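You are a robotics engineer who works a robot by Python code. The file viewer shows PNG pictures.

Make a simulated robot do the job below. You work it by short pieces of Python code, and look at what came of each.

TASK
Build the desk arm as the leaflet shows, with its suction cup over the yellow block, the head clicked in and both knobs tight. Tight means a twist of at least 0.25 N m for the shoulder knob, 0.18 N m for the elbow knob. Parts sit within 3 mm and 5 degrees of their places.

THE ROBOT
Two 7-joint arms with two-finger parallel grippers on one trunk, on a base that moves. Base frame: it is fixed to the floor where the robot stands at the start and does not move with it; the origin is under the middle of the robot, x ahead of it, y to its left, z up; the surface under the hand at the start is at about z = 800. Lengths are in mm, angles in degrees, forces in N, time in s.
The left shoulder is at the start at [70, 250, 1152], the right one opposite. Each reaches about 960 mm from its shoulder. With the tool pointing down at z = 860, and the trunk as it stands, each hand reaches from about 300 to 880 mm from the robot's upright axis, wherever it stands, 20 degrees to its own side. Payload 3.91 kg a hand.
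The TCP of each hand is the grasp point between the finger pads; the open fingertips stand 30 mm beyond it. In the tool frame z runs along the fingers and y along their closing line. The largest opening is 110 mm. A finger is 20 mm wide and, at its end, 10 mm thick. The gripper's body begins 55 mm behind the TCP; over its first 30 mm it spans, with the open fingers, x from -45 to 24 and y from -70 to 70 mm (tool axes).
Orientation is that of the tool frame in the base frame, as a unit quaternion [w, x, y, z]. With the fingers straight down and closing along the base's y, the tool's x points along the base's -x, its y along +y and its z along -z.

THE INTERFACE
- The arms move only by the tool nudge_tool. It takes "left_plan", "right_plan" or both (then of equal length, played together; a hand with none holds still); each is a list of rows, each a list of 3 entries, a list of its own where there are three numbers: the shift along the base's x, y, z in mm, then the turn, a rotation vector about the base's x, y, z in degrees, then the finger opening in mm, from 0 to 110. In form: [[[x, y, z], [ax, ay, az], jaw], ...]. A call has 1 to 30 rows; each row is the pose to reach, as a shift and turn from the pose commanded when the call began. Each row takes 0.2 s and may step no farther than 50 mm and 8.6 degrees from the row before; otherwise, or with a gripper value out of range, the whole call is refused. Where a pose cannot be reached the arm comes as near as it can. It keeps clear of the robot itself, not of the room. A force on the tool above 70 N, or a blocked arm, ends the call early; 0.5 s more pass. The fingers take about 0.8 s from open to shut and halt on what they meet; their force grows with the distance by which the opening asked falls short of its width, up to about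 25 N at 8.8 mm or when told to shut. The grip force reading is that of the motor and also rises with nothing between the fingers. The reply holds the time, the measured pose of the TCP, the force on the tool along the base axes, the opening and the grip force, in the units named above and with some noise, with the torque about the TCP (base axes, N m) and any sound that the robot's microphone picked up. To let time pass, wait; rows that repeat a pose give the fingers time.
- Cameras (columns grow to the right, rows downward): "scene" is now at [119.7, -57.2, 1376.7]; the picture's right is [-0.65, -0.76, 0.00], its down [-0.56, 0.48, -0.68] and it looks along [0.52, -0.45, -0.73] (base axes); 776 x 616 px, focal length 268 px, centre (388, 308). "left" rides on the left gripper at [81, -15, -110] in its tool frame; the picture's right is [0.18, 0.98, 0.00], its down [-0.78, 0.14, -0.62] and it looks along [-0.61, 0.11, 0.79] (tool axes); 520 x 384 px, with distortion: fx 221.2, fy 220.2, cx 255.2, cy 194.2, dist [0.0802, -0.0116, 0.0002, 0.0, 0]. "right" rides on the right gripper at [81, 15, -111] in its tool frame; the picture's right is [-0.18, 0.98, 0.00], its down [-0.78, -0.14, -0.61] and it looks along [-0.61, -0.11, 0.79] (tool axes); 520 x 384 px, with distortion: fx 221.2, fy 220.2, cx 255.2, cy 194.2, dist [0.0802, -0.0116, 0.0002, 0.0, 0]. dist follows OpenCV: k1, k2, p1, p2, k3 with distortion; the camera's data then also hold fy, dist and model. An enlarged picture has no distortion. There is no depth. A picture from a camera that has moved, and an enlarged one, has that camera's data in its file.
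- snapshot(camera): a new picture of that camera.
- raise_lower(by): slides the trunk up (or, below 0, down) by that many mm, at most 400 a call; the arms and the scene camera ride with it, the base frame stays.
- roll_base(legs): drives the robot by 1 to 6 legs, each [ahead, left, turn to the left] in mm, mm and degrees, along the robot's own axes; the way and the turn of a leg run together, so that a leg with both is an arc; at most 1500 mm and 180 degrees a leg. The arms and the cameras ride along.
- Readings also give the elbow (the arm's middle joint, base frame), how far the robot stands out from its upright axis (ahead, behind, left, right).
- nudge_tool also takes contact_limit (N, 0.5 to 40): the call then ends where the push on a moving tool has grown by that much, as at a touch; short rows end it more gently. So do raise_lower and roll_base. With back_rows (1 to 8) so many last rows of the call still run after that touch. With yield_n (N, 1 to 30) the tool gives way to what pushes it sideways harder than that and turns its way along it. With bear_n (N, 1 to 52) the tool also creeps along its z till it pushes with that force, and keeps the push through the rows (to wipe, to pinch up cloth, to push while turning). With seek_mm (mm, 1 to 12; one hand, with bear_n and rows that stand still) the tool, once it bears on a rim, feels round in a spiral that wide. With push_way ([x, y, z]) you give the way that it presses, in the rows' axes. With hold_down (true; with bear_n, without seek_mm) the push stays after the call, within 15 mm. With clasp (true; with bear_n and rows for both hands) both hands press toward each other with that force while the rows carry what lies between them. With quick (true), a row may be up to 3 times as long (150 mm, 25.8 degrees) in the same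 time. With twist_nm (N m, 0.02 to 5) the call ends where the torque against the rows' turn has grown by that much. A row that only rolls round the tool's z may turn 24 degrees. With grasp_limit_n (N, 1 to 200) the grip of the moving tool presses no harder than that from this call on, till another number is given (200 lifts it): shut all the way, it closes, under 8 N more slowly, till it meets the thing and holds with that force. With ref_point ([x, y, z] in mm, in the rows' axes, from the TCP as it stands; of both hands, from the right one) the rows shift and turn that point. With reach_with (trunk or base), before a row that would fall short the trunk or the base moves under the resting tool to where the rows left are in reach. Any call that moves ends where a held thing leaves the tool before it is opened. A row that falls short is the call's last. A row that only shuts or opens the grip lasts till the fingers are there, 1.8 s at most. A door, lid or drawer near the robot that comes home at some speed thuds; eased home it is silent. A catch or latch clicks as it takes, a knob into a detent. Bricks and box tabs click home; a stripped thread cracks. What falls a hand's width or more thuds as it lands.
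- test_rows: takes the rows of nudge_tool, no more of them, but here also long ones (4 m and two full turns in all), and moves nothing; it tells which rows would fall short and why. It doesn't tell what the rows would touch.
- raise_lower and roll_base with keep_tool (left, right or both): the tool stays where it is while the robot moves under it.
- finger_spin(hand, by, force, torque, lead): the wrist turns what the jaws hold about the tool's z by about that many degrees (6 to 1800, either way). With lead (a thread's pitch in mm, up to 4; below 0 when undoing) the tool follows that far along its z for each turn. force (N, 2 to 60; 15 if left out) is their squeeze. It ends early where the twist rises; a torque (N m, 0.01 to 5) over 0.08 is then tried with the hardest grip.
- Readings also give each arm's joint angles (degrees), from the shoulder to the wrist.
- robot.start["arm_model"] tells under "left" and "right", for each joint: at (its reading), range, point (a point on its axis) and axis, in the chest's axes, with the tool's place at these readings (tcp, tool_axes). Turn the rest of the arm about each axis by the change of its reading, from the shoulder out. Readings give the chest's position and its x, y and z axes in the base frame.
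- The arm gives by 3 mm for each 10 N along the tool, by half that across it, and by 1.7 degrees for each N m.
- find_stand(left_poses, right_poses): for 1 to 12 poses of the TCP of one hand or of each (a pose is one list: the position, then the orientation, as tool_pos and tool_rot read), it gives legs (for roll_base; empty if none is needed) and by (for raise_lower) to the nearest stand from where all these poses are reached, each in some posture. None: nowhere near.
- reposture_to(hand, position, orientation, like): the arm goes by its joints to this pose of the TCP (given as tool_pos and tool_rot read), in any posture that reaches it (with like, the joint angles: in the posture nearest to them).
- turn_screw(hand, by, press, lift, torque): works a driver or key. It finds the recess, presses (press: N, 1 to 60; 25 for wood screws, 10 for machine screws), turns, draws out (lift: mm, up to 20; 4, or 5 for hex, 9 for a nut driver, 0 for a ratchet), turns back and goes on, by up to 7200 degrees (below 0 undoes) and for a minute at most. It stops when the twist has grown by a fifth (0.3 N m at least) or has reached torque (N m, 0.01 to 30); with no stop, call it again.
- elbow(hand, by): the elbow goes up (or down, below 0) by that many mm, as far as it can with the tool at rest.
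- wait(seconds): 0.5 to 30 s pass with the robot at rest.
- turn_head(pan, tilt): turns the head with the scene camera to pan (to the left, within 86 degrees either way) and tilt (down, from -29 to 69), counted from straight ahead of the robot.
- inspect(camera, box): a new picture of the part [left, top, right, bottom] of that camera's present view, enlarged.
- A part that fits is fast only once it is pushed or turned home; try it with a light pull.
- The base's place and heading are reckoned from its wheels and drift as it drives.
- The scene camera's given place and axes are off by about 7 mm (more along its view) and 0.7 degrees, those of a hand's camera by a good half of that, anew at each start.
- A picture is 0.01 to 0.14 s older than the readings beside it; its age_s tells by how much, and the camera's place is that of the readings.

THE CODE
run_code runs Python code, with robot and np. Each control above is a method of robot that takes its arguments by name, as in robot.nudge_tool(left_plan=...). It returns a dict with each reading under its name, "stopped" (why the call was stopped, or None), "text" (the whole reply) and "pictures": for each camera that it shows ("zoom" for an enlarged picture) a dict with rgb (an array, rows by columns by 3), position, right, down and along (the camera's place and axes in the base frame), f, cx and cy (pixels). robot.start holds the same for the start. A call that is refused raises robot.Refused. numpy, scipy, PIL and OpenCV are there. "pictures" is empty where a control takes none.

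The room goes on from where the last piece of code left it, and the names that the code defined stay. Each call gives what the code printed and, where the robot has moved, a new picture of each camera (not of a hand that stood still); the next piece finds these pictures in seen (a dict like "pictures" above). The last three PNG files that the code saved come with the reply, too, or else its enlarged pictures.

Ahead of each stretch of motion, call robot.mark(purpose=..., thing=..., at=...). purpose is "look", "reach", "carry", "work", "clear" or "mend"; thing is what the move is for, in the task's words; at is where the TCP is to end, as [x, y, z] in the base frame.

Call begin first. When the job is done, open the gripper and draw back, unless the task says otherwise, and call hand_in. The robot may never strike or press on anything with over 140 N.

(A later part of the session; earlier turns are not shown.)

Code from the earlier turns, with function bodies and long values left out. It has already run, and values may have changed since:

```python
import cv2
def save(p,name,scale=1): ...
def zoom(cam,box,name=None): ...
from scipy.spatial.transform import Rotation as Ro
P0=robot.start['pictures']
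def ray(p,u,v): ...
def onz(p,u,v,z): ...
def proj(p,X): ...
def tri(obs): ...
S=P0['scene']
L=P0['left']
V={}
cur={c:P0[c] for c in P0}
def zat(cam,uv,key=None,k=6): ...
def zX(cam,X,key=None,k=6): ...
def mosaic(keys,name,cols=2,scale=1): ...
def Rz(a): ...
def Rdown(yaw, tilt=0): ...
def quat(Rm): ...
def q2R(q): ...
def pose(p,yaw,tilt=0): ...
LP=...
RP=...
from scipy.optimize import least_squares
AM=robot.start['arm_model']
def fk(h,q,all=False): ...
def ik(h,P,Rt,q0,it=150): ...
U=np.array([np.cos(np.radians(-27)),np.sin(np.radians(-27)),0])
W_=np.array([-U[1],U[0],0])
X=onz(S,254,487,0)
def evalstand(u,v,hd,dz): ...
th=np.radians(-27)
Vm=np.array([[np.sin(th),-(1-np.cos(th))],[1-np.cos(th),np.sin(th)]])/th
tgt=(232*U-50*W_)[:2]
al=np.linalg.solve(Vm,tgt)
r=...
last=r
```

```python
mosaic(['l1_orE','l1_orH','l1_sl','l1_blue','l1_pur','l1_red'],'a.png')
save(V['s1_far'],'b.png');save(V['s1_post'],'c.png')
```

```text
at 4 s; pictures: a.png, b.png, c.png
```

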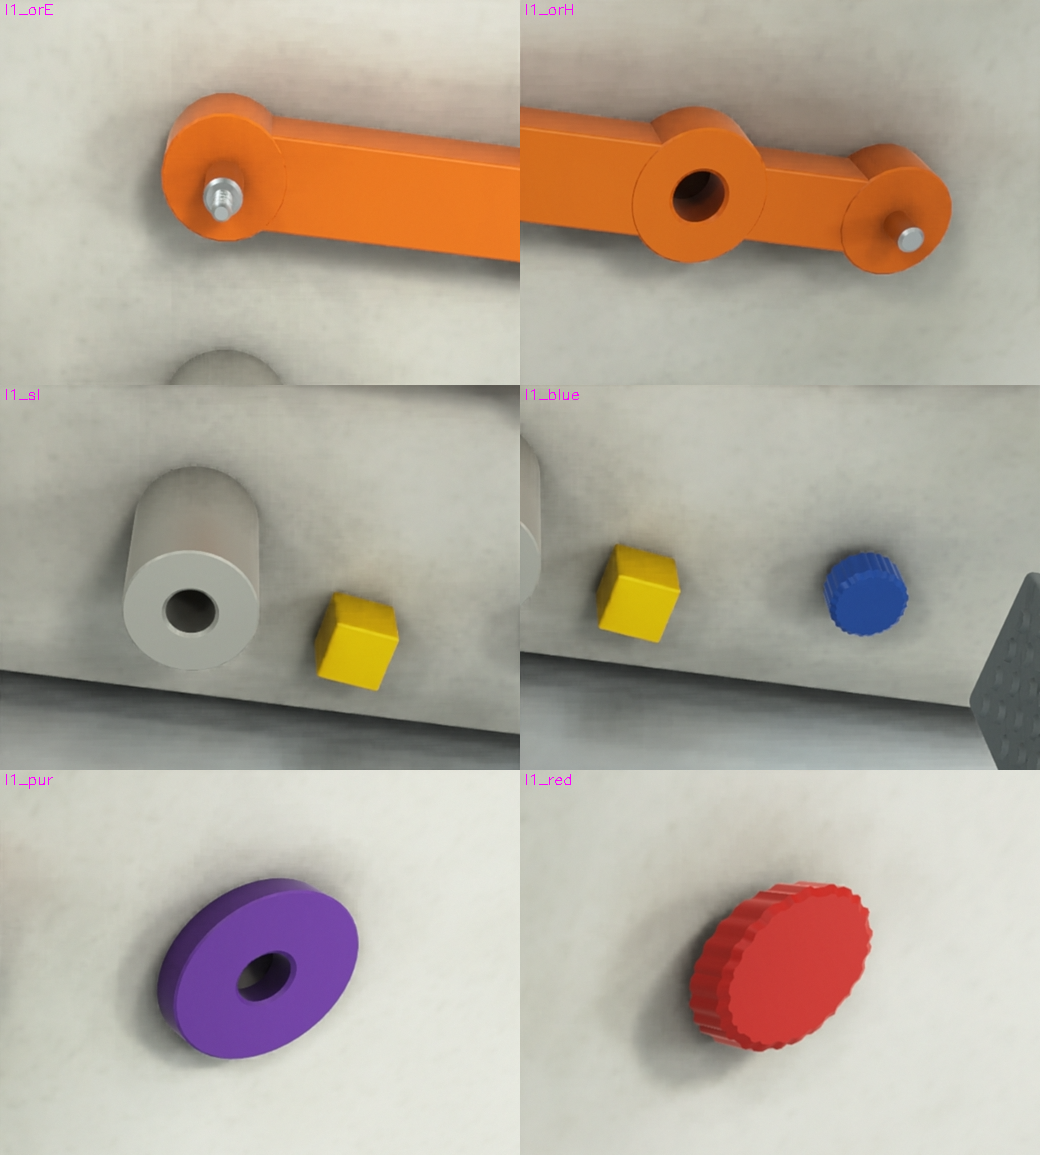

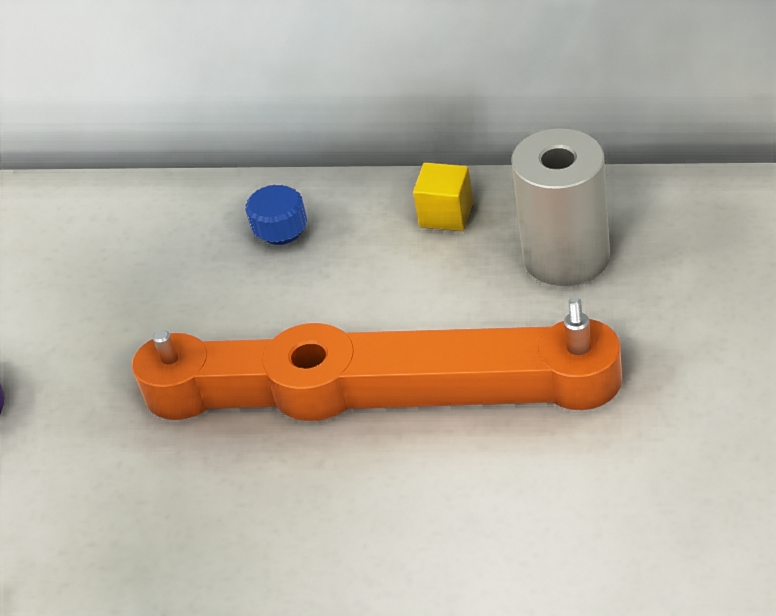

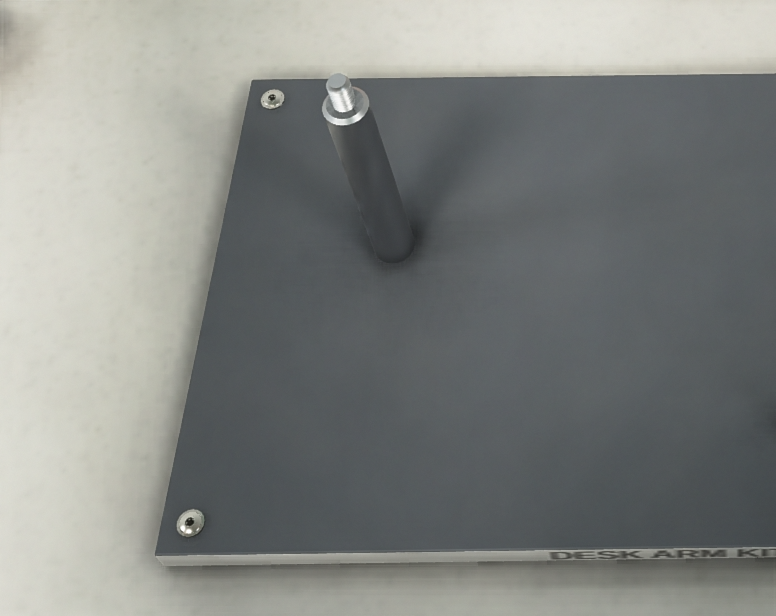

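```python
save(V['s1_pins'],'a.png');save(V['s1_teal'],'b.png')
def gam(im,g=0.5): return (255*(im/255.)**g).astype(np.uint8)
save(gam(V['s1_tray']['rgb']),'c.png')
```

```text
at 4 s; pictures: a.png, b.png, c.png
```

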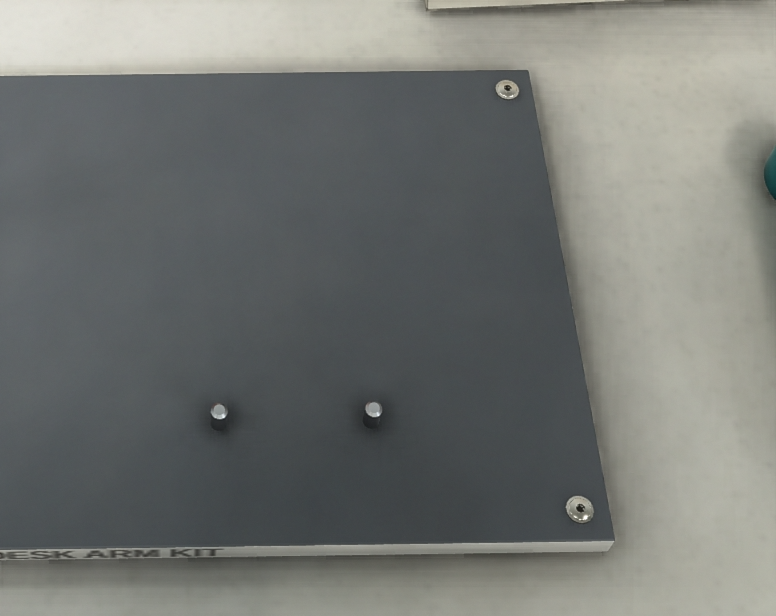

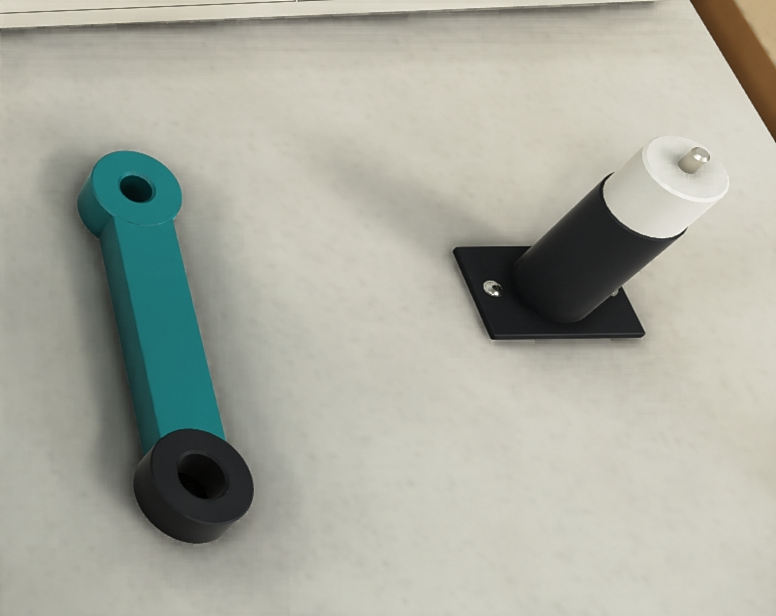

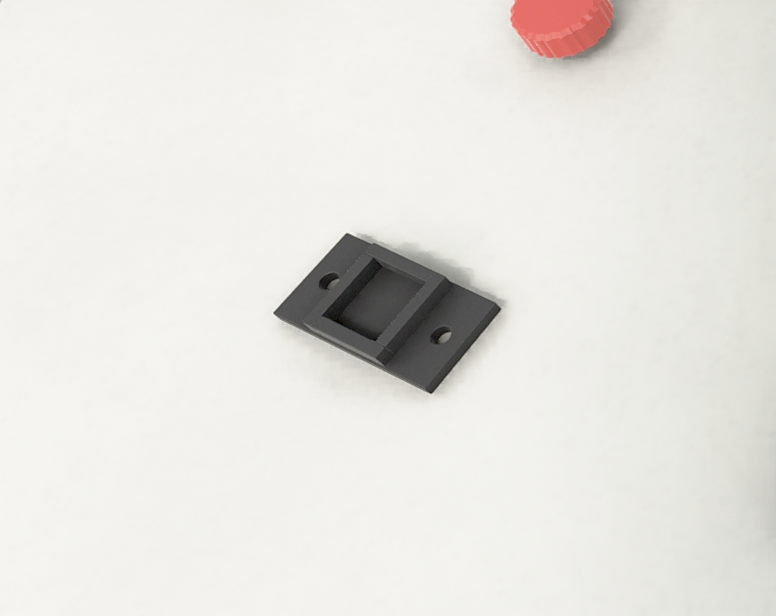

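```python
save(V['s0_post'],'a.png');save(V['s0_pins'],'b.png');save(V['s0_right'],'c.png')
```

```text
at 4 s; pictures: a.png, b.png, c.png
```

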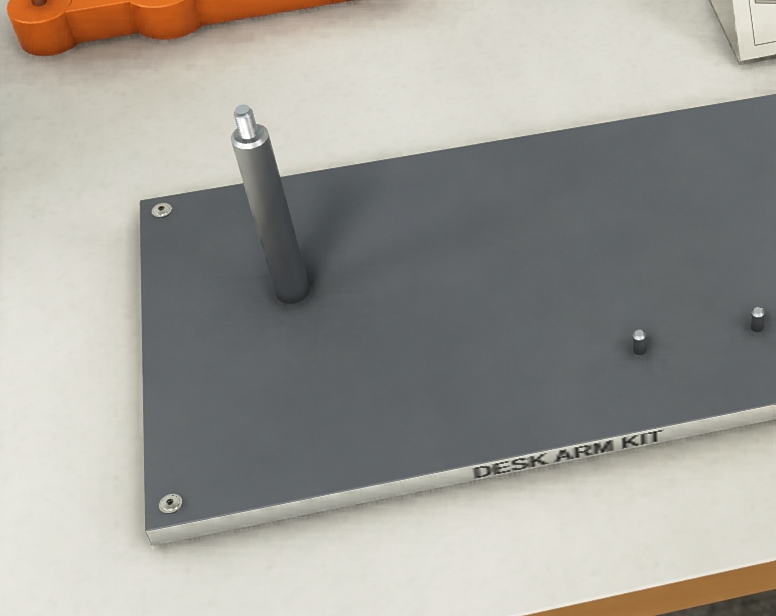

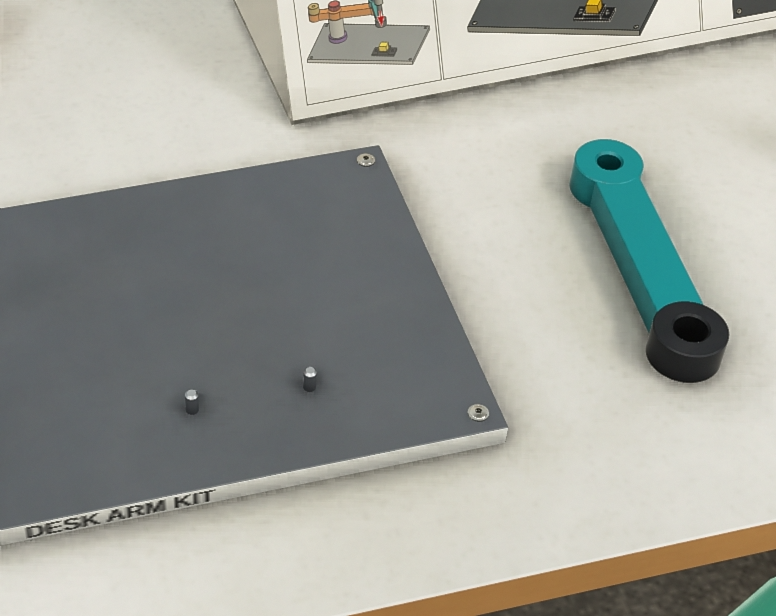

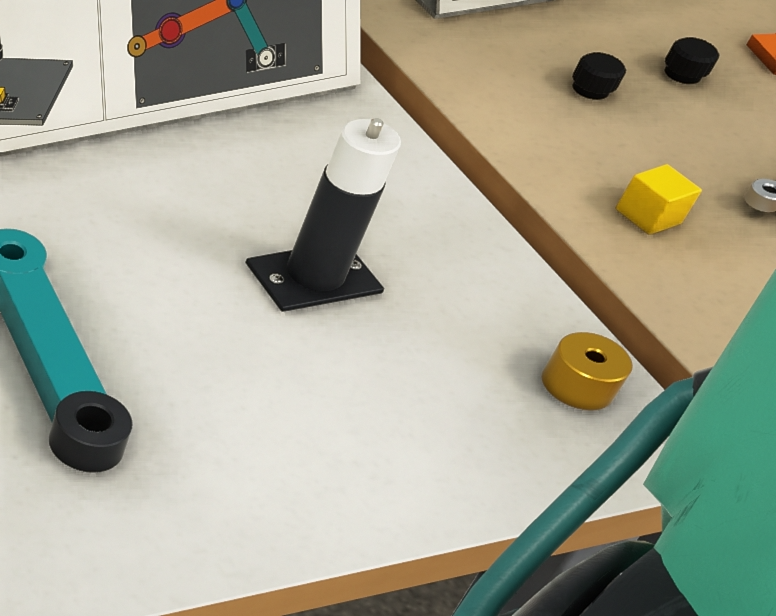

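```python
save(V['s1_left'],'a.png');save(V['s1_brass'],'b.png')
V['l0_trayg']=dict(V['l0_tray'],rgb=gam(V['l0_tray']['rgb']))
mosaic(['r0_nl','r0_fr','r0_tealA','l0_fl','l1_fl','l0_trayg'],'c.png')
for k in V: print(k,V[k]['position'],np.array(V[k]['along']).round(4).tolist(),V[k]['f'],V[k]['cx'],V[k]['cy'])
```

```text
s0_far [ 119.7  -57.2 1376.7] [0.5158, -0.4451, -0.732] 1602.4 883.4 654.2
s0_left [ 119.7  -57.2 1376.7] [0.5158, -0.4451, -0.732] 1602.4 1301.3 296.1
s0_post [ 119.7  -57.2 1376.7] [0.5158, -0.4451, -0.732] 1602.4 704.4 236.4
s0_pins [ 119.7  -57.2 1376.7] [0.5158, -0.4451, -0.732] 1602.4 256.7 296.1
s0_right [ 119.7  -57.2 1376.7] [0.5158, -0.4451, -0.732] 1602.4 -340.2 385.6
r0_pins [ 394.8 -397.6 1274.5] [0.6041, -0.1068, -0.7898] 1366.5 200.8 1045.5
r0_nl [ 394.8 -397.6 1274.5] [0.6041, -0.1068, -0.7898] 1360.4 -758.6 688.6
r0_tray [ 394.8 -397.6 1274.5] [0.6041, -0.1068, -0.7898] 1372.3 -909.3 485.2
r0_post [ 394.8 -397.6 1274.5] [0.6041, -0.1068, -0.7898] 1342.2 -387.9 457.2
r0_fr [ 394.8 -397.6 1274.5] [0.6041, -0.1068, -0.7898] 1345.5 501.4 573.4
r0_tealA [ 394.8 -397.6 1274.5] [0.6041, -0.1068, -0.7898] 1363.8 856.0 845.9
r0_tealB [ 394.8 -397.6 1274.5] [0.6041, -0.1068, -0.7898] 1399.9 851.2 1172.6
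r0_hold [ 394.8 -397.6 1274.5] [0.6041, -0.1068, -0.7898] 1393.1 1489.4 1123.8
r0_or [ 394.8 -397.6 1274.5] [0.6041, -0.1068, -0.7898] 1329.3 -35.5 79.7
l0_tray [ 538.1   58.  1257.2] [0.6047, 0.1121, -0.7885] 1355.5 526.6 677.5
l0_post [ 538.1   58.  1257.2] [0.6047, 0.1121, -0.7885] 1391.3 1489.0 1094.7
l0_fl [ 538.1   58.  1257.2] [0.6047, 0.1121, -0.7885] 1360.4 1202.0 748.4
l0_or [ 538.1   58.  1257.2] [0.6047, 0.1121, -0.7885] 1365.5 1318.7 307.9
l0_pur [ 538.1   58.  1257.2] [0.6047, 0.1121, -0.7885] 1332.5 792.1 217.6
s1_full [ 300.5 -213.8 1369.1] [0.5468, -0.2741, -0.7912] 268.4 388.0 308.0
r1_full [ 353.9 -685.7 1273.7] [0.4923, -0.3676, -0.789] 221.2 255.2 194.2
l1_full [ 687.7 -343.3 1256.1] [0.5904, -0.1723, -0.7886] 221.2 255.2 194.2
s1_far [ 300.5 -213.8 1369.1] [0.5468, -0.2741, -0.7912] 1602.4 704.4 534.8
s1_left [ 300.5 -213.8 1369.1] [0.5468, -0.2741, -0.7912] 1602.4 1181.9 325.9
s1_tray [ 300.5 -213.8 1369.1] [0.5468, -0.2741, -0.7912] 1602.4 1361.0 -56.1
s1_post [ 300.5 -213.8 1369.1] [0.5468, -0.2741, -0.7912] 1602.4 734.2 -32.2
s1_pins [ 300.5 -213.8 1369.1] [0.5468, -0.2741, -0.7912] 1602.4 167.1 -32.2
s1_teal [ 300.5 -213.8 1369.1] [0.5468, -0.2741, -0.7912] 1602.4 -519.3 -2.4
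s1_brass [ 300.5 -213.8 1369.1] [0.5468, -0.2741, -0.7912] 1602.4 -877.5 -91.9
r1_hold [ 353.9 -685.7 1273.7] [0.4923, -0.3676, -0.789] 1367.7 351.4 1046.0
r1_tealA [ 353.9 -685.7 1273.7] [0.4923, -0.3676, -0.789] 1384.3 -226.7 1033.4
r1_fr [ 353.9 -685.7 1273.7] [0.4923, -0.3676, -0.789] 1374.0 -637.3 968.4
r1_or [ 353.9 -685.7 1273.7] [0.4923, -0.3676, -0.789] 1379.1 -1029.3 571.9
r1_sl [ 353.9 -685.7 1273.7] [0.4923, -0.3676, -0.789] 1386.1 -1039.6 308.1
r1_above [ 353.9 -685.7 1273.7] [0.4923, -0.3676, -0.789] 1339.0 303.2 458.9
l1_orE [ 687.7 -343.3 1256.1] [0.5904, -0.1723, -0.7886] 1345.5 291.1 669.2
l1_orH [ 687.7 -343.3 1256.1] [0.5904, -0.1723, -0.7886] 1345.5 -155.8 637.3
l1_sl [ 687.7 -343.3 1256.1] [0.5904, -0.1723, -0.7886] 1335.7 261.1 398.6
l1_blue [ 687.7 -343.3 1256.1] [0.5904, -0.1723, -0.7886] 1332.5 22.6 350.2
l1_pur [ 687.7 -343.3 1256.1] [0.5904, -0.1723, -0.7886] 1352.1 -594.5 614.5
l1_red [ 687.7 -343.3 1256.1] [0.5904, -0.1723, -0.7886] 1386.1 -791.4 1077.1
l1_fl [ 687.7 -343.3 1256.1] [0.5904, -0.1723, -0.7886] 1398.6 -311.1 1171.7
l0_trayg [ 538.1   58.  1257.2] [0.6047, 0.1121, -0.7885] 1355.5 526.6 677.5
at 4 s; pictures: a.png, b.png, c.png
```

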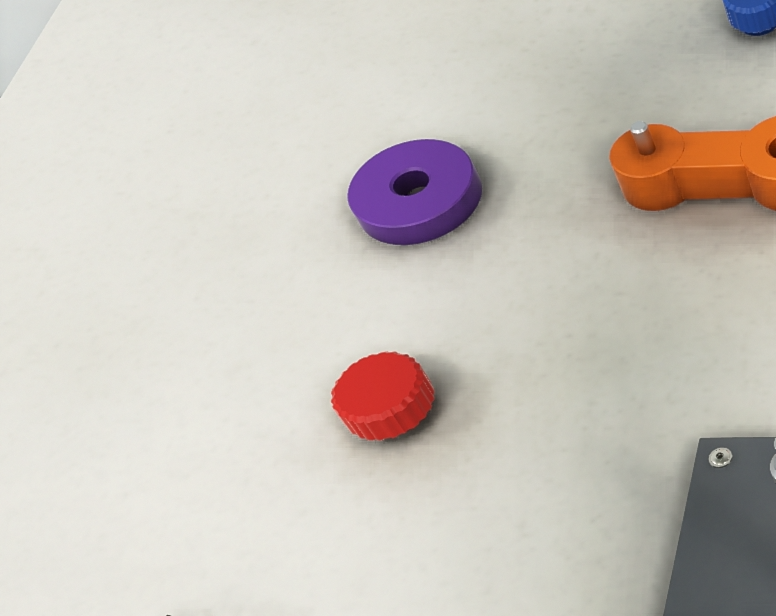

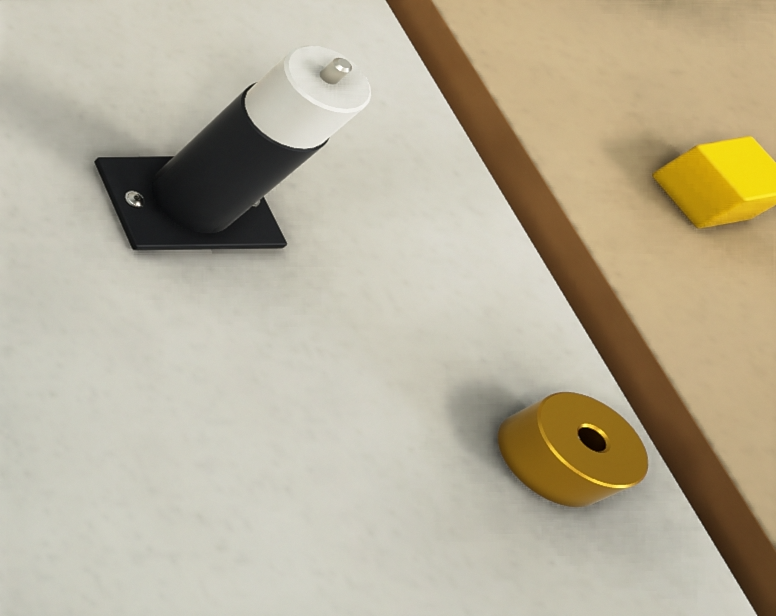

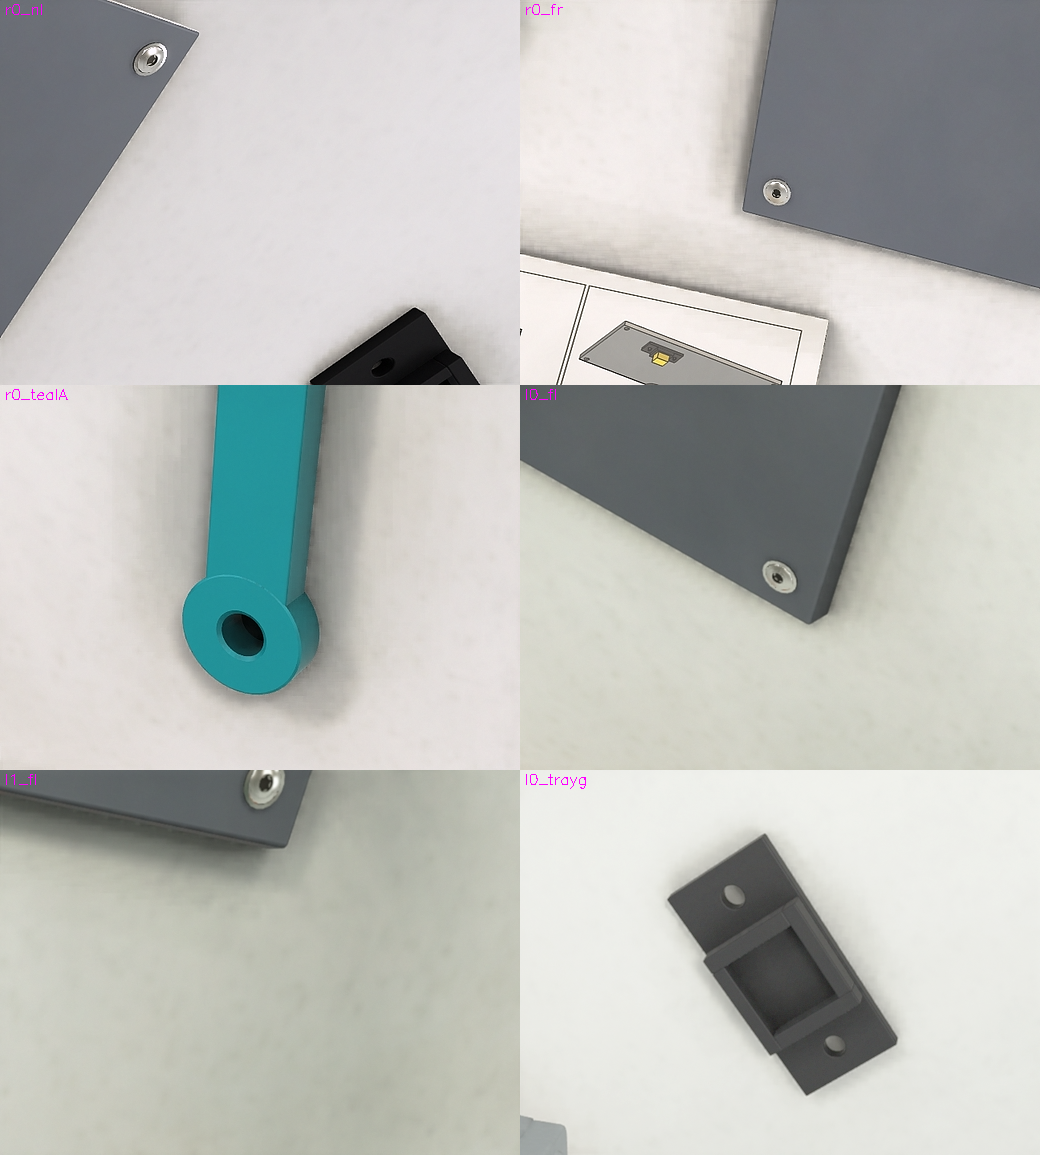

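```python
OBS=[]
def ob(name,**kw):
    for k,(u,v) in kw.items(): OBS.append((name,k,u,v))
ob('sFL',s0_post=(161.5,209),s1_post=(272,98),l0_fl=(258.5,192.5),l1_fl=(265.5,14))
ob('sNL',s0_post=(170,502),s1_post=(190,522),r0_nl=(151.5,60))
ob('sNR',s0_pins=(478.5,411.5),s1_pins=(580.5,509),r0_pins=(60.5,52))
ob('sFR',s0_pins=(366,159),s1_pins=(507.5,88.5),r0_fr=(256.5,193),r1_fr=(263,192))
ob('pin1',s0_post=(639,334),s0_pins=(192,394),s1_pins=(219,410.5),r0_pins=(452.5,332.5))
ob('pin2',s0_pins=(310,371),s1_pins=(374,408.5),r0_pins=(272.5,274))
ob('post',s0_post=(243,110),s1_post=(338,80.5))
ob('orH',s0_far=(341,401),s1_far=(308.5,355),r0_or=(361,233),l0_or=(219.5,143),l1_orH=(179.5,195))
ob('orE',s0_far=(563.5,319.5),s1_far=(574.5,301),l1_orE=(221.5,213),r1_or=(487,263.5),r0_or=(102,233))
ob('orT',s0_far=(211,398),s1_far=(161,335),l1_orH=(391,239.5),l0_or=(391,253))
ob('sleeve',s0_far=(526,219.5),s1_far=(558.5,157.5),l1_sl=(190.5,226.5),r1_sl=(434,234))
ob('purple',s1_left=(410,182),l1_pur=(266,206))
ob('red',s1_left=(379,388),l1_red=(279,197))
ob('blue',s0_far=(281,300),s1_far=(274.5,202),l1_blue=(349,220))
ob('tealA',s0_pins=(609,161.5),s1_teal=(137,188),r0_tealA=(241.5,251),r1_tealA=(265,196))
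ob('tealB',s0_pins=(691,328),s1_teal=(202,475),r0_tealB=(258,94))
ob('head',s0_right=(377,122),s1_teal=(701,154),r1_hold=(242,235.5))
ob('hscrew',s0_right=(277,278),s1_teal=(493.5,288),r1_hold=(340,168),r0_hold=(377,220))
ob('brass',s0_right=(595.5,355.5),s1_brass=(593,437.5))
ob('th1',s1_tray=(441,334.5),l0_tray=(214,126),r0_tray=(243,161))
ob('th2',s1_tray=(329,281),l0_tray=(315,276))
ob('yFL',s1_far=(424,163),l1_sl=(379,305));ob('yFR',s1_far=(468,166),l1_sl=(316,291));ob('yNR',s1_far=(460,197),l1_sl=(337,238));ob('yNL',s1_far=(414,194),l1_sl=(399,252))
CAL={c:np.zeros(6) for c in ('scene','left','right')};EP=np.zeros(3);PT={}
def rod(v): return cv2.Rodrigues(np.array(v,float))[0]
def cor(p,cal=None,ep=None,dv=None):
    cal=CAL if cal is None else cal; ep=EP if ep is None else ep
    A=np.array([p['right'],p['down'],p['along']]).T;c=cal[p['cam']]
    if dv is not None:c=c+dv
    o=np.array(p['position'])+A@c[:3];A=A@rod(np.radians(c[3:]))
    if p['epoch']==0:
        Rm=rod([0,0,np.radians(ep[2])]);o=Rm@o+np.r_[ep[:2],0];A=Rm@A
    return dict(p,position=o,right=A[:,0],down=A[:,1],along=A[:,2])
EXTRA=[]
def BA(verbose=True):
    global EP
    names=sorted({o[0] for o in OBS});
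    X0=np.array([PT[n] if n in PT else tri([(cor(V[k]),u,v) for m,k,u,v in OBS if m==n])[0] for n in names])
    grp=sorted({(V[o[1]]['cam'],V[o[1]]['t']) for o in OBS});keys=sorted({o[1] for o in OBS})
    ng=len(grp)
    def unpack(x): return {c:x[6*i:6*i+6] for i,c in enumerate(('scene','left','right'))},x[18:21],x[21:21+6*ng].reshape(-1,6),x[21+6*ng:].reshape(-1,3)
    def f(x):
        cal,ep,dv,X=unpack(x);cs={k:cor(V[k],cal,ep,dv[grp.index((V[k]['cam'],V[k]['t']))]) for k in keys}
        res=[(proj(cs[k],X[names.index(n)])-[u,v])/1.0 for n,k,u,v in OBS]
        res+=[cal['scene']/[5,5,8,.5,.5,.5],cal['left']/[3,3,4,.3,.3,.3],cal['right']/[3,3,4,.3,.3,.3],ep/[6,6,.7],(dv/[.3,.3,.3,.05,.05,.05]).ravel()]
        D=dict(zip(names,X))
        for e in EXTRA: res.append(np.atleast_1d(e(D,cal)))
        return np.concatenate(res)
    x0=np.r_[CAL['scene'],CAL['left'],CAL['right'],EP,np.zeros(6*ng),X0.ravel()]
    s=least_squares(f,x0,loss='soft_l1',f_scale=2,max_nfev=25)
    cal,ep,dv,X=unpack(s.x);CAL.update(cal);EP=ep;PT.update(zip(names,X))
    sd=np.sqrt(np.diag(np.linalg.inv(s.jac.T@s.jac)));sc,_,_,sX=unpack(sd)
    for c in cal:print(c,cal[c],sc[c])
    print('ep',ep,'cost',s.cost)
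    rr=s.fun[:2*len(OBS)].reshape(-1,2)
    print('rms',np.sqrt((rr**2).mean()),[(o[:2],e.round(1).tolist()) for o,e in zip(OBS,rr) if np.hypot(*e)>2.5])
    if verbose:
        for g,d in zip(grp,dv):print(g,d)
        for n,x,e in zip(names,X,sX):print(n,x,'uv %.1f %.1f'%(x@U,x@W_),e)
EXTRA.append(lambda D,cal:np.array([D[a][2]-D['sFL'][2] for a in ('sNL','sNR','sFR')]+[D['pin1'][2]-D['pin2'][2],D['th1'][2]-D['th2'][2]])/0.3)
BA()
```

```text
scene [ 7.81 -1.62 -9.28  0.05 -0.39 -0.35] [1.63 2.25 2.64 0.11 0.16 0.15]
left [-5.32 -5.77  5.29 -0.27  0.12  0.34] [2.06 2.96 3.45 0.22 0.15 0.16]
right [-5.59 -1.92  5.37  0.16  0.14  0.07] [2.76 2.47 3.26 0.16 0.14 0.16]
ep [-0.72 -0.51  0.6 ] cost 41.24908747828269
rms 0.6617460709688231 [(('brass', 's0_right'), [1.8, 3.9])]
('left', 0) [ 0.04 -0.04  0.14  0.01  0.04  0.02]
('left', 1) [-0.07  0.02 -0.1  -0.02 -0.03 -0.01]
('right', 0) [-0.07 -0.01  0.   -0.01  0.02 -0.  ]
('right', 1) [ 0.02  0.    0.02  0.01 -0.01  0.01]
('scene', 0) [ 0.01 -0.03 -0.09  0.03  0.01  0.01]
('scene', 1) [ 0.01  0.03  0.07 -0.03 -0.01 -0.01]
blue [ 991.15 -304.26  810.5 ] uv 1021.3 178.9 [5.58 2.81 4.99]
brass [ 242.02 -784.56  800.55] uv 571.8 -589.2 [2.28 5.9  6.49]
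head [ 374.87 -738.19  894.33] uv 669.1 -487.5 [2.16 3.69 4.39]
hscrew [ 384.92 -716.91  794.27] uv 668.4 -464.0 [2.19 3.61 4.92]
orE [ 816.43 -406.1   845.35] uv 911.8 8.8 [4.16 2.54 4.65]
orH [ 868.62 -285.63  815.41] uv 903.6 139.8 [4.51 2.45 4.79]
orT [ 896.26 -224.71  831.26] uv 900.6 206.7 [4.68 2.52 4.71]
pin1 [ 492.27 -336.24  814.32] uv 591.3 -76.1 [2.09 1.71 4.79]
pin2 [ 467.91 -387.41  814.33] uv 592.8 -132.8 [2.   1.85 4.79]
post [ 626.84 -230.47  920.74] uv 663.1 79.2 [3.01 1.84 4.5 ]
purple [ 937.14 -115.48  804.71] uv 887.4 322.6 [5.08 2.87 4.96]
red [810.96 -82.55 811.75] uv 760.0 294.6 [4.16 2.64 4.88]
sFL [ 716.19 -206.02  803.81] uv 731.7 141.6 [3.48 2.05 4.83]
sFR [ 569.09 -515.    803.65] uv 740.9 -200.5 [2.66 2.57 4.82]
sNL [ 553.36 -128.28  803.98] uv 551.3 136.9 [2.47 1.86 4.83]
sNR [ 406.24 -437.56  803.81] uv 560.6 -205.4 [1.8  2.02 4.83]
sleeve [ 902.26 -434.97  858.04] uv 1001.4 22.1 [4.77 2.84 4.61]
tealA [ 480.32 -608.66  809.67] uv 704.3 -324.3 [2.32 2.99 4.79]
tealB [ 374.4  -548.75  810.48] uv 582.7 -319.0 [1.84 2.63 4.87]
th1 [682.49 -13.23 797.4 ] uv 614.1 298.1 [3.36 2.55 4.91]
th2 [725.9   23.5  797.47] uv 636.1 350.5 [3.69 2.83 4.91]
yFL [ 985.98 -386.34  809.26] uv 1053.9 103.4 [5.8  2.96 5.4 ]
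yFR [ 973.42 -408.23  808.07] uv 1052.7 78.2 [5.8  3.01 5.58]
yNL [ 963.65 -372.93  809.95] uv 1027.9 105.2 [5.48 2.86 5.2 ]
yNR [ 951.23 -394.34  809.1 ] uv 1026.6 80.5 [5.4  2.89 5.24]
at 4 s; pictures: none, as the robot has not moved
```

```python
zat('left',(160,165),'l1_fA');zat('left',(350,190),'l1_fB');zat('right',(165,192),'r1_fA');zat('right',(350,165),'r1_fB')
mosaic(['l1_fA','l1_fB','r1_fA','r1_fB'],'a.png')
zat('scene',(345,150),'s1_lh');save(V['s1_lh'],'b.png')
zat('scene',(675,195),'s1_rh');save(V['s1_rh'],'c.png')
```

```text
at 4 s; pictures: a.png, b.png, c.png
```

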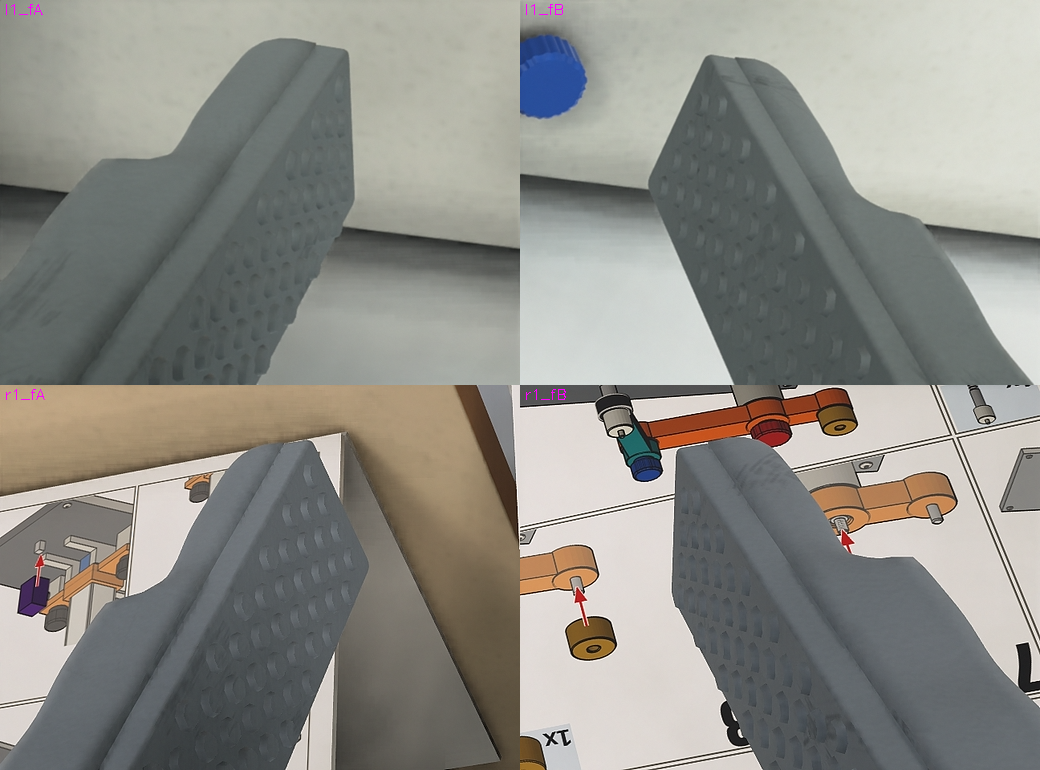

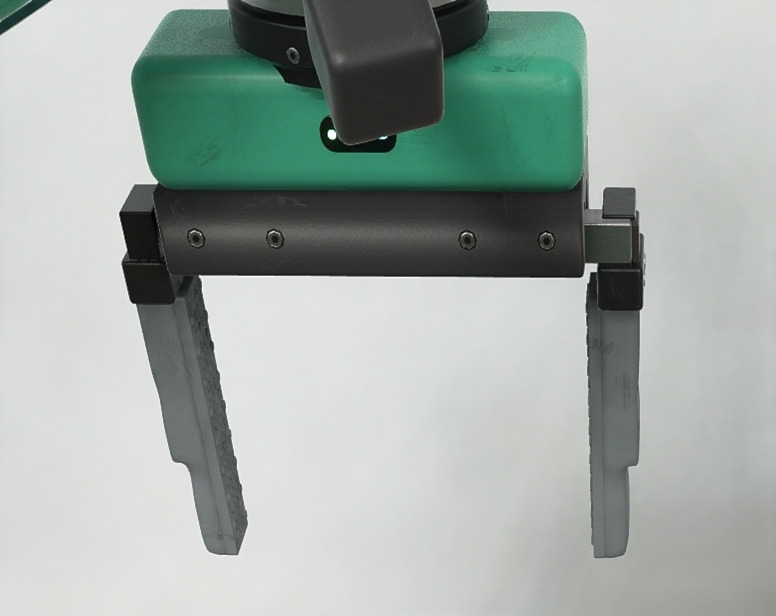

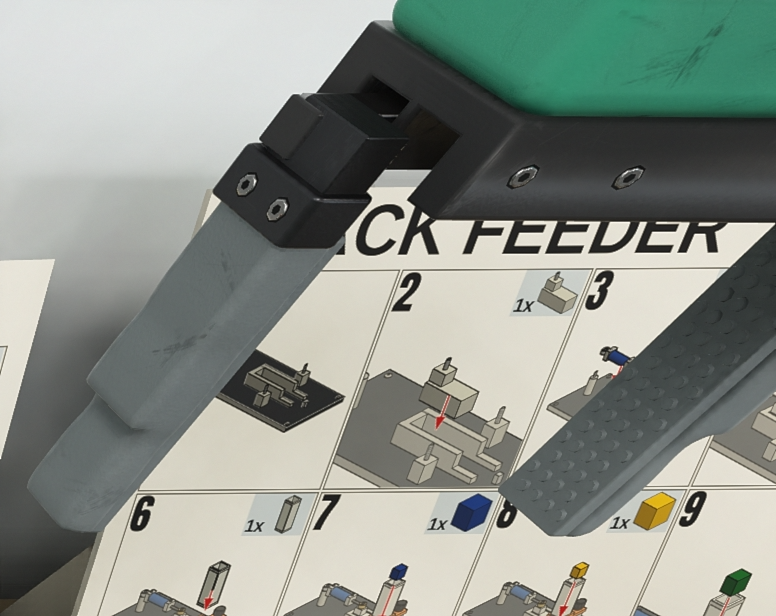

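```python
HE={'left':[],'right':[]}
def addHE(h,r,p):
    Rt=q2R(r[h+'_tool_rot']);A=np.array([p['right'],p['down'],p['along']]).T
    HE[h].append((Rt.T@(np.array(p['position'])-r[h+'_tool_pos']),Rt.T@A))
for h in HE:
    addHE(h,robot.start,P0[h]);addHE(h,last,cur[h])
    for t,A in HE[h]:print(h,t,A.T.round(4).tolist())
def he(h): return np.mean([t for t,A in HE[h]],0),Ro.from_matrix([A for t,A in HE[h]]).mean().as_matrix()
def toolof(p):
    t,A=he(p['cam']);Rt=np.array([p['right'],p['down'],p['along']]).T@A.T
    return np.array(p['position'])-Rt@t,Rt
def intool(p):
    t,A=he(p['cam']);return dict(p,position=t,right=A[:,0],down=A[:,1],along=A[:,2],epoch=1)
FO=[('l1_fA',(10,-55,30),(349,49)),('l1_fA',(-10,-55,30),(355,200)),('l1_fB',(10,55,30),(189,53)),('l1_fB',(-10,55,30),(127,183)),
('r1_fA',(10,-55,30),(309,53)),('r1_fA',(-10,-55,30),(370,181)),('r1_fB',(10,55,30),(157,63)),('r1_fB',(-10,55,30),(152,213))]
for k,X,uv in FO: print(k,X,onz(intool(V[k]),*uv,30),onz(cor(intool(V[k])),*uv,30))
Pl,Rl=toolof(V['l1_fA']);Pr,Rr=toolof(V['r1_fA'])
SO=[('s1_lh',Pl+Rl@[10,55,30],(237,555)),('s1_lh',Pl+Rl@[10,-55,30],(594,558)),('s1_rh',Pr+Rr@[-10,-55,30],(498,490)),('s1_rh',Pr+Rr@[10,-55,30],(549,536))]
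for k,X,uv in SO: print(k,uv,proj(V[k],X),proj(cor(V[k]),X))
print(robot.snapshot(camera='left')['text'])
```

```text
left [  81.53  -14.31 -112.23] [[0.1781, 0.984, 0.0002], [-0.7761, 0.1407, -0.6147], [-0.6049, 0.1093, 0.7887]]
left [  79.6   -13.88 -111.08] [[0.1797, 0.9837, 0.0013], [-0.7755, 0.1425, -0.6151], [-0.6054, 0.1096, 0.7885]]
right [  82.23   15.66 -111.87] [[-0.1761, 0.9844, -0.001], [-0.7772, -0.1396, -0.6137], [-0.6043, -0.1072, 0.7896]]
right [  81.68   13.8  -109.98] [[-0.1759, 0.9844, -0.0019], [-0.7749, -0.1397, -0.6165], [-0.6071, -0.1071, 0.7874]]
l1_fA (10, -55, 30) [  7.3  -55.42  30.  ] [ 11.24 -58.08  30.  ]
l1_fA (-10, -55, 30) [-12.76 -55.39  30.  ] [ -7.77 -58.14  30.  ]
l1_fB (10, 55, 30) [ 7.88 59.96 30.  ] [11.07 51.38 30.  ]
l1_fB (-10, 55, 30) [-12.33  59.86  30.  ] [-8.18 51.25 30.  ]
r1_fA (10, -55, 30) [  7.67 -58.77  30.  ] [ 10.21 -61.08  30.  ]
r1_fA (-10, -55, 30) [-12.37 -58.63  30.  ] [ -8.97 -60.91  30.  ]
r1_fB (10, 55, 30) [ 7.71 54.42 30.  ] [10.13 47.55 30.  ]
r1_fB (-10, 55, 30) [-12.4   54.43  30.  ] [-9.17 47.56 30.  ]
s1_lh (237, 555) [228.98 534.91] [227.79 553.57]
s1_lh (594, 558) [587.43 535.91] [578.73 555.63]
s1_rh (498, 490) [539.63 448.78] [494.53 475.61]
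s1_rh (549, 536) [598.09 497.08] [550.   523.92]
taken
at 4 s; pictures: none, as the robot has not moved
```

```python
HE['left'].append((np.array([81,-15,-110.]),he('left')[1]));HE['left'].append((np.array([81,-15,-110.]),he('left')[1]))
HE['right'].append((np.array([81,15,-111.]),he('right')[1]));HE['right'].append((np.array([81,15,-111.]),he('right')[1]))
# finger observations: key, sx, sy, opening, uv
FO=[(k,np.sign(X[0]),np.sign(X[1]),110.0,uv) for k,X,uv in FO]
FG=np.array([10.,0.5,30.])
def BA(verbose=True,show=None):
    global EP,FG,DV
    names=sorted({o[0] for o in OBS});ni={n:i for i,n in enumerate(names)}
    X0=np.array([PT[n] if n in PT else tri([(cor(V[k]),u,v) for m,k,u,v in OBS if m==n])[0] for n in names])
    grp=sorted({(V[o[1]]['cam'],V[o[1]]['t']) for o in OBS});keys=sorted({o[1] for o in OBS})
    ng=len(grp);FT={o[0]:intool(V[o[0]]) for o in FO}
    byk={k:([i for i,o in enumerate(OBS) if o[1]==k]) for k in keys};oi=np.array([ni[o[0]] for o in OBS]);ouv=np.array([o[2:] for o in OBS],float)
    def unpack(x): return {c:x[6*i:6*i+6] for i,c in enumerate(('scene','left','right'))},x[18:21],x[21:24],x[24:24+6*ng].reshape(-1,6),x[24+6*ng:].reshape(-1,3)
    def f(x):
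        cal,ep,fg,dv,X=unpack(x);rr=np.zeros((len(OBS),2))
        for k in keys:
            c=cor(V[k],cal,ep,dv[grp.index((V[k]['cam'],V[k]['t']))]);I=byk[k];rr[I]=proj(c,X[oi[I]])-ouv[I]
        res=[rr.ravel()]
        res+=[(proj(cor(FT[k],cal),[sx*fg[0],sy*(w/2+fg[1]),fg[2]])-uv)/2 for k,sx,sy,w,uv in FO]
        res+=[(fg-[9.8,.5,30])/[.4,.8,.4],cal['scene']/[5,5,8,.5,.5,.5],cal['left']/[3,3,4,.3,.3,.3],cal['right']/[3,3,4,.3,.3,.3],ep/[6,6,.7],(dv/[.6,.6,.6,.09,.09,.09]).ravel()]
        D=dict(zip(names,X))
        for e in EXTRA: res.append(np.atleast_1d(e(D,cal)))
        return np.concatenate(res)
    x0=np.r_[CAL['scene'],CAL['left'],CAL['right'],EP,FG,np.zeros(6*ng),X0.ravel()]
    s=least_squares(f,x0,loss='soft_l1',f_scale=2,max_nfev=25)
    cal,ep,FG,dv,X=unpack(s.x);CAL.update(cal);EP=ep;PT.update(zip(names,X));DV=dict(zip(grp,dv))
    sd=np.sqrt(np.diag(np.linalg.inv(s.jac.T@s.jac)));sc,_,sf,_,sX=unpack(sd)
    for c in cal:print(c,cal[c],sc[c])
    print('ep',ep,'fg',FG,sf,'cost',s.cost)
    rr=s.fun[:2*len(OBS)].reshape(-1,2)
    print('rms',np.sqrt((rr**2).mean()),[(o[:2],e.round(1).tolist()) for o,e in zip(OBS,rr) if np.hypot(*e)>2.5],'finger',s.fun[2*len(OBS):2*len(OBS)+2*len(FO)].round(1)*2)
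    if verbose:
        for g,d in zip(grp,dv):print(g,d)
    for n,x,e in zip(names,X,sX):
        if verbose or (show and n in show):print(n,x,'uv %.1f %.1f'%(x@U,x@W_),e)
HD=-25.46;U=Rz(HD)[:,0];W_=Rz(HD)[:,1]
BA()
zat('left',(485,160),'l1_wall',k=4);zat('scene',(125,355),'s1_wall')
save(V['l1_wall'],'a.png');save(V['s1_wall'],'b.png')
```

```text
scene [  3.18  -0.87 -11.6    0.23  -0.28  -0.42] [1.39 1.55 1.71 0.13 0.12 0.1 ]
left [-1.56 -1.69  3.    0.16  0.04  0.25] [0.44 0.64 1.7  0.2  0.14 0.09]
right [ 1.28 -2.56  0.35  0.05  0.05  0.04] [0.35 0.54 1.72 0.15 0.1  0.08]
ep [ 1.23 -3.    0.65] fg [ 9.82  0.8  29.94] [0.14 0.59 0.4 ] cost 16.093812043668763
rms 0.37806925047627604 [] finger [ 0.2 -0.8  0.4  1.2 -1.  -0.4  0.2  0.4  0.4  0.4 -1.  -0.   0.2  0.2  0.2 -1.2]
('left', 0) [-0.01 -0.09  0.13  0.01  0.01  0.03]
('left', 1) [ 0.01 -0.09 -0.33  0.02  0.   -0.  ]
('right', 0) [-0.1   0.14  0.33 -0.02 -0.01 -0.02]
('right', 1) [ 0.02  0.03 -0.11  0.01  0.    0.04]
('scene', 0) [ 0.08  0.24 -0.18 -0.01 -0.01  0.01]
('scene', 1) [-0.04 -0.26  0.13  0.01  0.   -0.02]
blue [ 986.29 -300.89  818.68] uv 1019.9 152.3 [2.49 1.12 2.54]
brass [ 244.63 -766.88  819.05] uv 550.5 -587.2 [1.24 2.39 2.97]
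head [ 376.05 -730.78  902.36] uv 653.7 -498.2 [1.06 1.03 2.18]
hscrew [ 386.15 -709.95  803.09] uv 653.8 -475.0 [1.17 1.11 2.32]
orE [ 814.63 -401.98  852.25] uv 908.3 -12.7 [1.62 0.87 2.18]
orH [ 866.15 -282.4   822.34] uv 903.4 117.4 [1.81 1.03 2.24]
orT [ 893.76 -221.96  837.57] uv 902.4 183.8 [1.83 1.13 2.19]
pin1 [ 492.51 -332.72  821.6 ] uv 587.7 -88.7 [1.15 0.91 2.18]
pin2 [ 468.38 -383.48  821.61] uv 587.7 -144.9 [1.12 0.89 2.19]
post [ 626.22 -227.45  926.33] uv 663.2 63.8 [1.71 1.02 2.43]
purple [ 933.64 -113.9   811.75] uv 891.9 298.5 [2.17 1.51 2.44]
red [808.91 -80.76 818.44] uv 765.1 274.8 [1.74 1.45 2.29]
sFL [ 714.74 -203.51  811.22] uv 732.8 123.5 [1.51 1.02 2.16]
sFR [ 568.93 -510.09  811.19] uv 733.0 -216.0 [1.25 0.86 2.16]
sNL [ 552.86 -126.67  811.27] uv 553.6 123.3 [1.29 1.18 2.17]
sNR [ 407.24 -433.26  811.24] uv 553.9 -216.1 [1.09 0.92 2.17]
sleeve [ 899.66 -430.56  864.91] uv 997.4 -2.0 [1.86 0.93 2.23]
tealA [ 480.7  -602.85  817.85] uv 693.2 -337.7 [1.17 0.91 2.2 ]
tealB [ 375.67 -543.35  818.51] uv 572.8 -329.1 [1.09 1.01 2.34]
th1 [681.3  -12.33 803.92] uv 620.4 281.7 [1.54 1.27 2.33]
th2 [724.33  24.07 803.93] uv 643.6 333.1 [1.69 1.38 2.34]
yFL [ 976.41 -381.28  823.31] uv 1045.5 75.5 [2.71 1.11 2.91]
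yFR [ 963.46 -402.49  823.11] uv 1042.9 50.8 [2.62 1.12 2.89]
yNL [ 956.22 -368.44  822.02] uv 1021.7 78.4 [2.51 1.06 2.81]
yNR [ 943.77 -389.36  821.6 ] uv 1019.5 54.2 [2.44 1.07 2.8 ]
at 4 s; pictures: a.png, b.png
```

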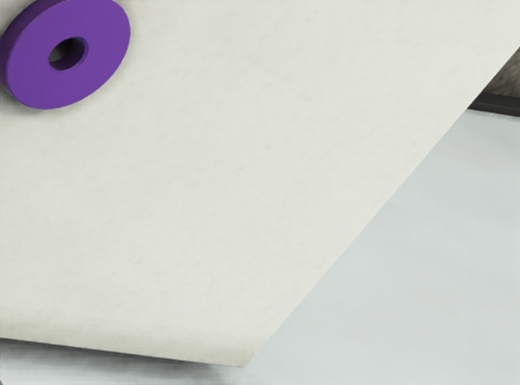

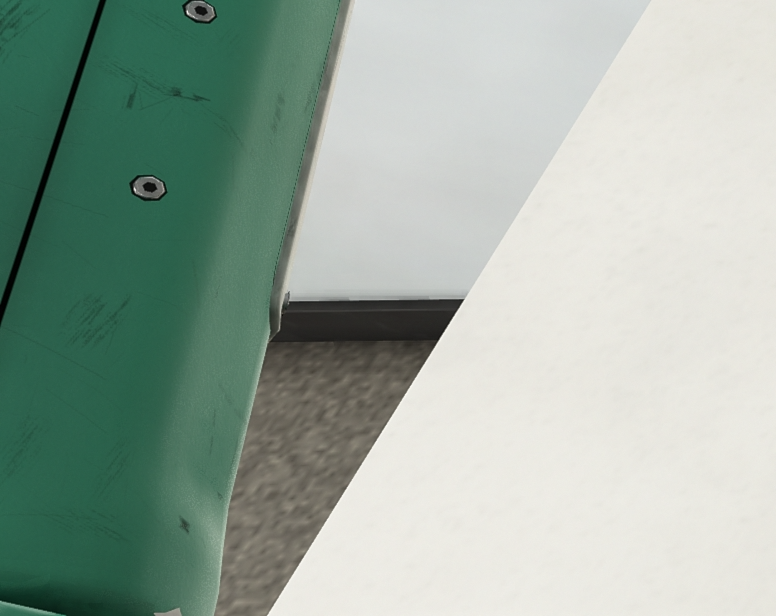

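```python
def uvz(X): X=np.array(X);return np.array([X@U,X@W_,X[2]])
def XYZ(u,v,z): return u*U+v*W_+np.array([0,0,z])
def C(k):
    p=V[k];return cor(p,dv=DV.get((p['cam'],p['t'])))
print('base',uvz(onz(C('s1_wall'),280,342,0)),uvz(onz(C('s1_wall'),435,339,0)),uvz(onz(C('l1_wall'),486,92,0)))
for z in (60,70,80,90):print('top',uvz(onz(C('s1_wall'),380,300,z)),uvz(onz(C('l1_wall'),490,112,z)))
print('far edge',uvz(onz(C('l1_wall'),242,367,799)),uvz(onz(C('l1_sl'),0,285,799)))
print('leaflet top-left',uvz(tri([(C('s1_full'),436.5,191.5),(C('r1_full'),509,252)])[0]),uvz(tri([(C('s1_full'),436.5,191.5),(C('l1_full'),63,187)])[0]),'bottom',uvz(onz(C('s1_pins'),428,10,801)))
def circ(c,r,n=48,R_=None):
    a=np.linspace(0,2*np.pi,n,endpoint=False);P=np.c_[r*np.cos(a),r*np.sin(a),0*a]
    return (P if R_ is None else P@R_.T)+np.array(c)
def dia(k,c,pts): return [round(2*np.linalg.norm(onz(C(k),u,v,c[2])-c),1) for u,v in pts]
print('purple',dia('l1_pur',PT['purple'],[(359,178),(174,240),(297,196),(236,216)]))
print('red',dia('l1_red',PT['red'],[(352,170),(207,225)]))
print('blue',dia('l1_blue',PT['blue'],[(388,215),(310,225)]))
print('sleeve',dia('l1_sl',PT['sleeve'],[(259,226),(123,226),(219,226),(162,226),(215,226),(165,226)]))
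print('orH',dia('l1_orH',PT['orH'],[(246,190),(113,200),(209,193),(151,197)]))
print('tealA',dia('r1_tealA',PT['tealA'],[(329,185),(201,208),(292,190),(238,200)]))
print('tealB',dia('r0_tealB',PT['tealB'],[(187,72),(330,115),(220,80),(297,105)]))
print('brass',dia('s1_brass',PT['brass'],[(538,415),(648,465),(577,432),(609,445)]))
for k,pts in (('l0_trayg',[(246,64),(148,128),(287,325),(377,273)]),('s1_tray',[(501,307),(430,392),(273,313),(346,233)])):
    Q=np.array([onz(C(k),u,v,803.9) for u,v in pts]);print(Q,np.linalg.norm(Q-np.roll(Q,1,0),axis=1))
for a,b in [((271,156),(425,282)),((205,195),(378,341)),((256,265),(323,317)),((317,228),(374,259))]:
    print(tri([(C('l0_tray'),*a),(C('s1_tray'),*b)]))
for a,b in [((205,195),(425,282)),((271,156),(378,341)),((317,228),(323,317)),((256,265),(374,259)),((183,190),(444,277))]:
    print(tri([(C('l0_tray'),*a),(C('s1_tray'),*b)]))
```

```text
base [1075.33 1512.71    0.  ] [1076.6  1367.76    0.  ] [1079.46 1510.36    0.  ]
top [1085.81 1378.67   60.  ] [1089.96 1467.13   60.  ]
top [1080.29 1367.71   70.  ] [1087.27 1454.7    70.  ]
top [1074.76 1356.75   80.  ] [1084.58 1442.26   80.  ]
top [1069.24 1345.79   90.  ] [1081.88 1429.83   90.  ]
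far edge [1073.44  533.6   799.  ] [1074.58  -72.12  799.  ]
leaflet top-left [ 932.56 -182.68 1066.74] [ 932.43 -183.   1064.59] bottom [ 782.26 -189.06  801.  ]
purple [np.float64(57.2), np.float64(59.1), np.float64(18.9), np.float64(19.3)]
red [np.float64(35.6), np.float64(34.8)]
blue [np.float64(29.9), np.float64(29.4)]
sleeve [np.float64(45.9), np.float64(44.9), np.float64(19.2), np.float64(18.9), np.float64(16.5), np.float64(16.9)]
orH [np.float64(42.3), np.float64(43.0), np.float64(18.7), np.float64(18.6)]
tealA [np.float64(35.3), np.float64(35.7), np.float64(14.9), np.float64(15.1)]
tealB [np.float64(34.9), np.float64(36.1), np.float64(18.7), np.float64(19.5)]
brass [np.float64(34.2), np.float64(33.4), np.float64(10.0), np.float64(9.7)]
[[660.7   -3.44 803.9 ]
 [685.75 -32.9  803.9 ]
 [743.85  16.01 803.9 ]
 [719.47  44.59 803.9 ]] [75.9  38.68 75.95 37.57]
[[683.15 -34.64 803.9 ]
 [659.16  -5.87 803.9 ]
 [719.38  44.66 803.9 ]
 [743.64  16.24 803.9 ]] [79.04 37.46 78.61 37.37]
(array([698.71,  -2.02, 799.64]), array([12.11, 12.11]))
(array([683.94,  -3.98, 829.08]), array([11.34, 11.34]))
(array([702.46,  13.02, 830.24]), array([11.5, 11.5]))
(array([720.16,  15.33, 797.4 ]), array([11.56, 11.56]))
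(array([700.56, -12.69, 813.  ]), array([0.14, 0.14]))
(array([685.08,   7.04, 810.13]), array([0.08, 0.08]))
(array([704.4 ,  24.07, 811.38]), array([0.71, 0.71]))
(array([721.53,   4.78, 810.61]), array([0.02, 0.02]))
(array([700.06, -19.55, 812.75]), array([0.19, 0.19]))
at 4 s; pictures: none, as the robot has not moved
```

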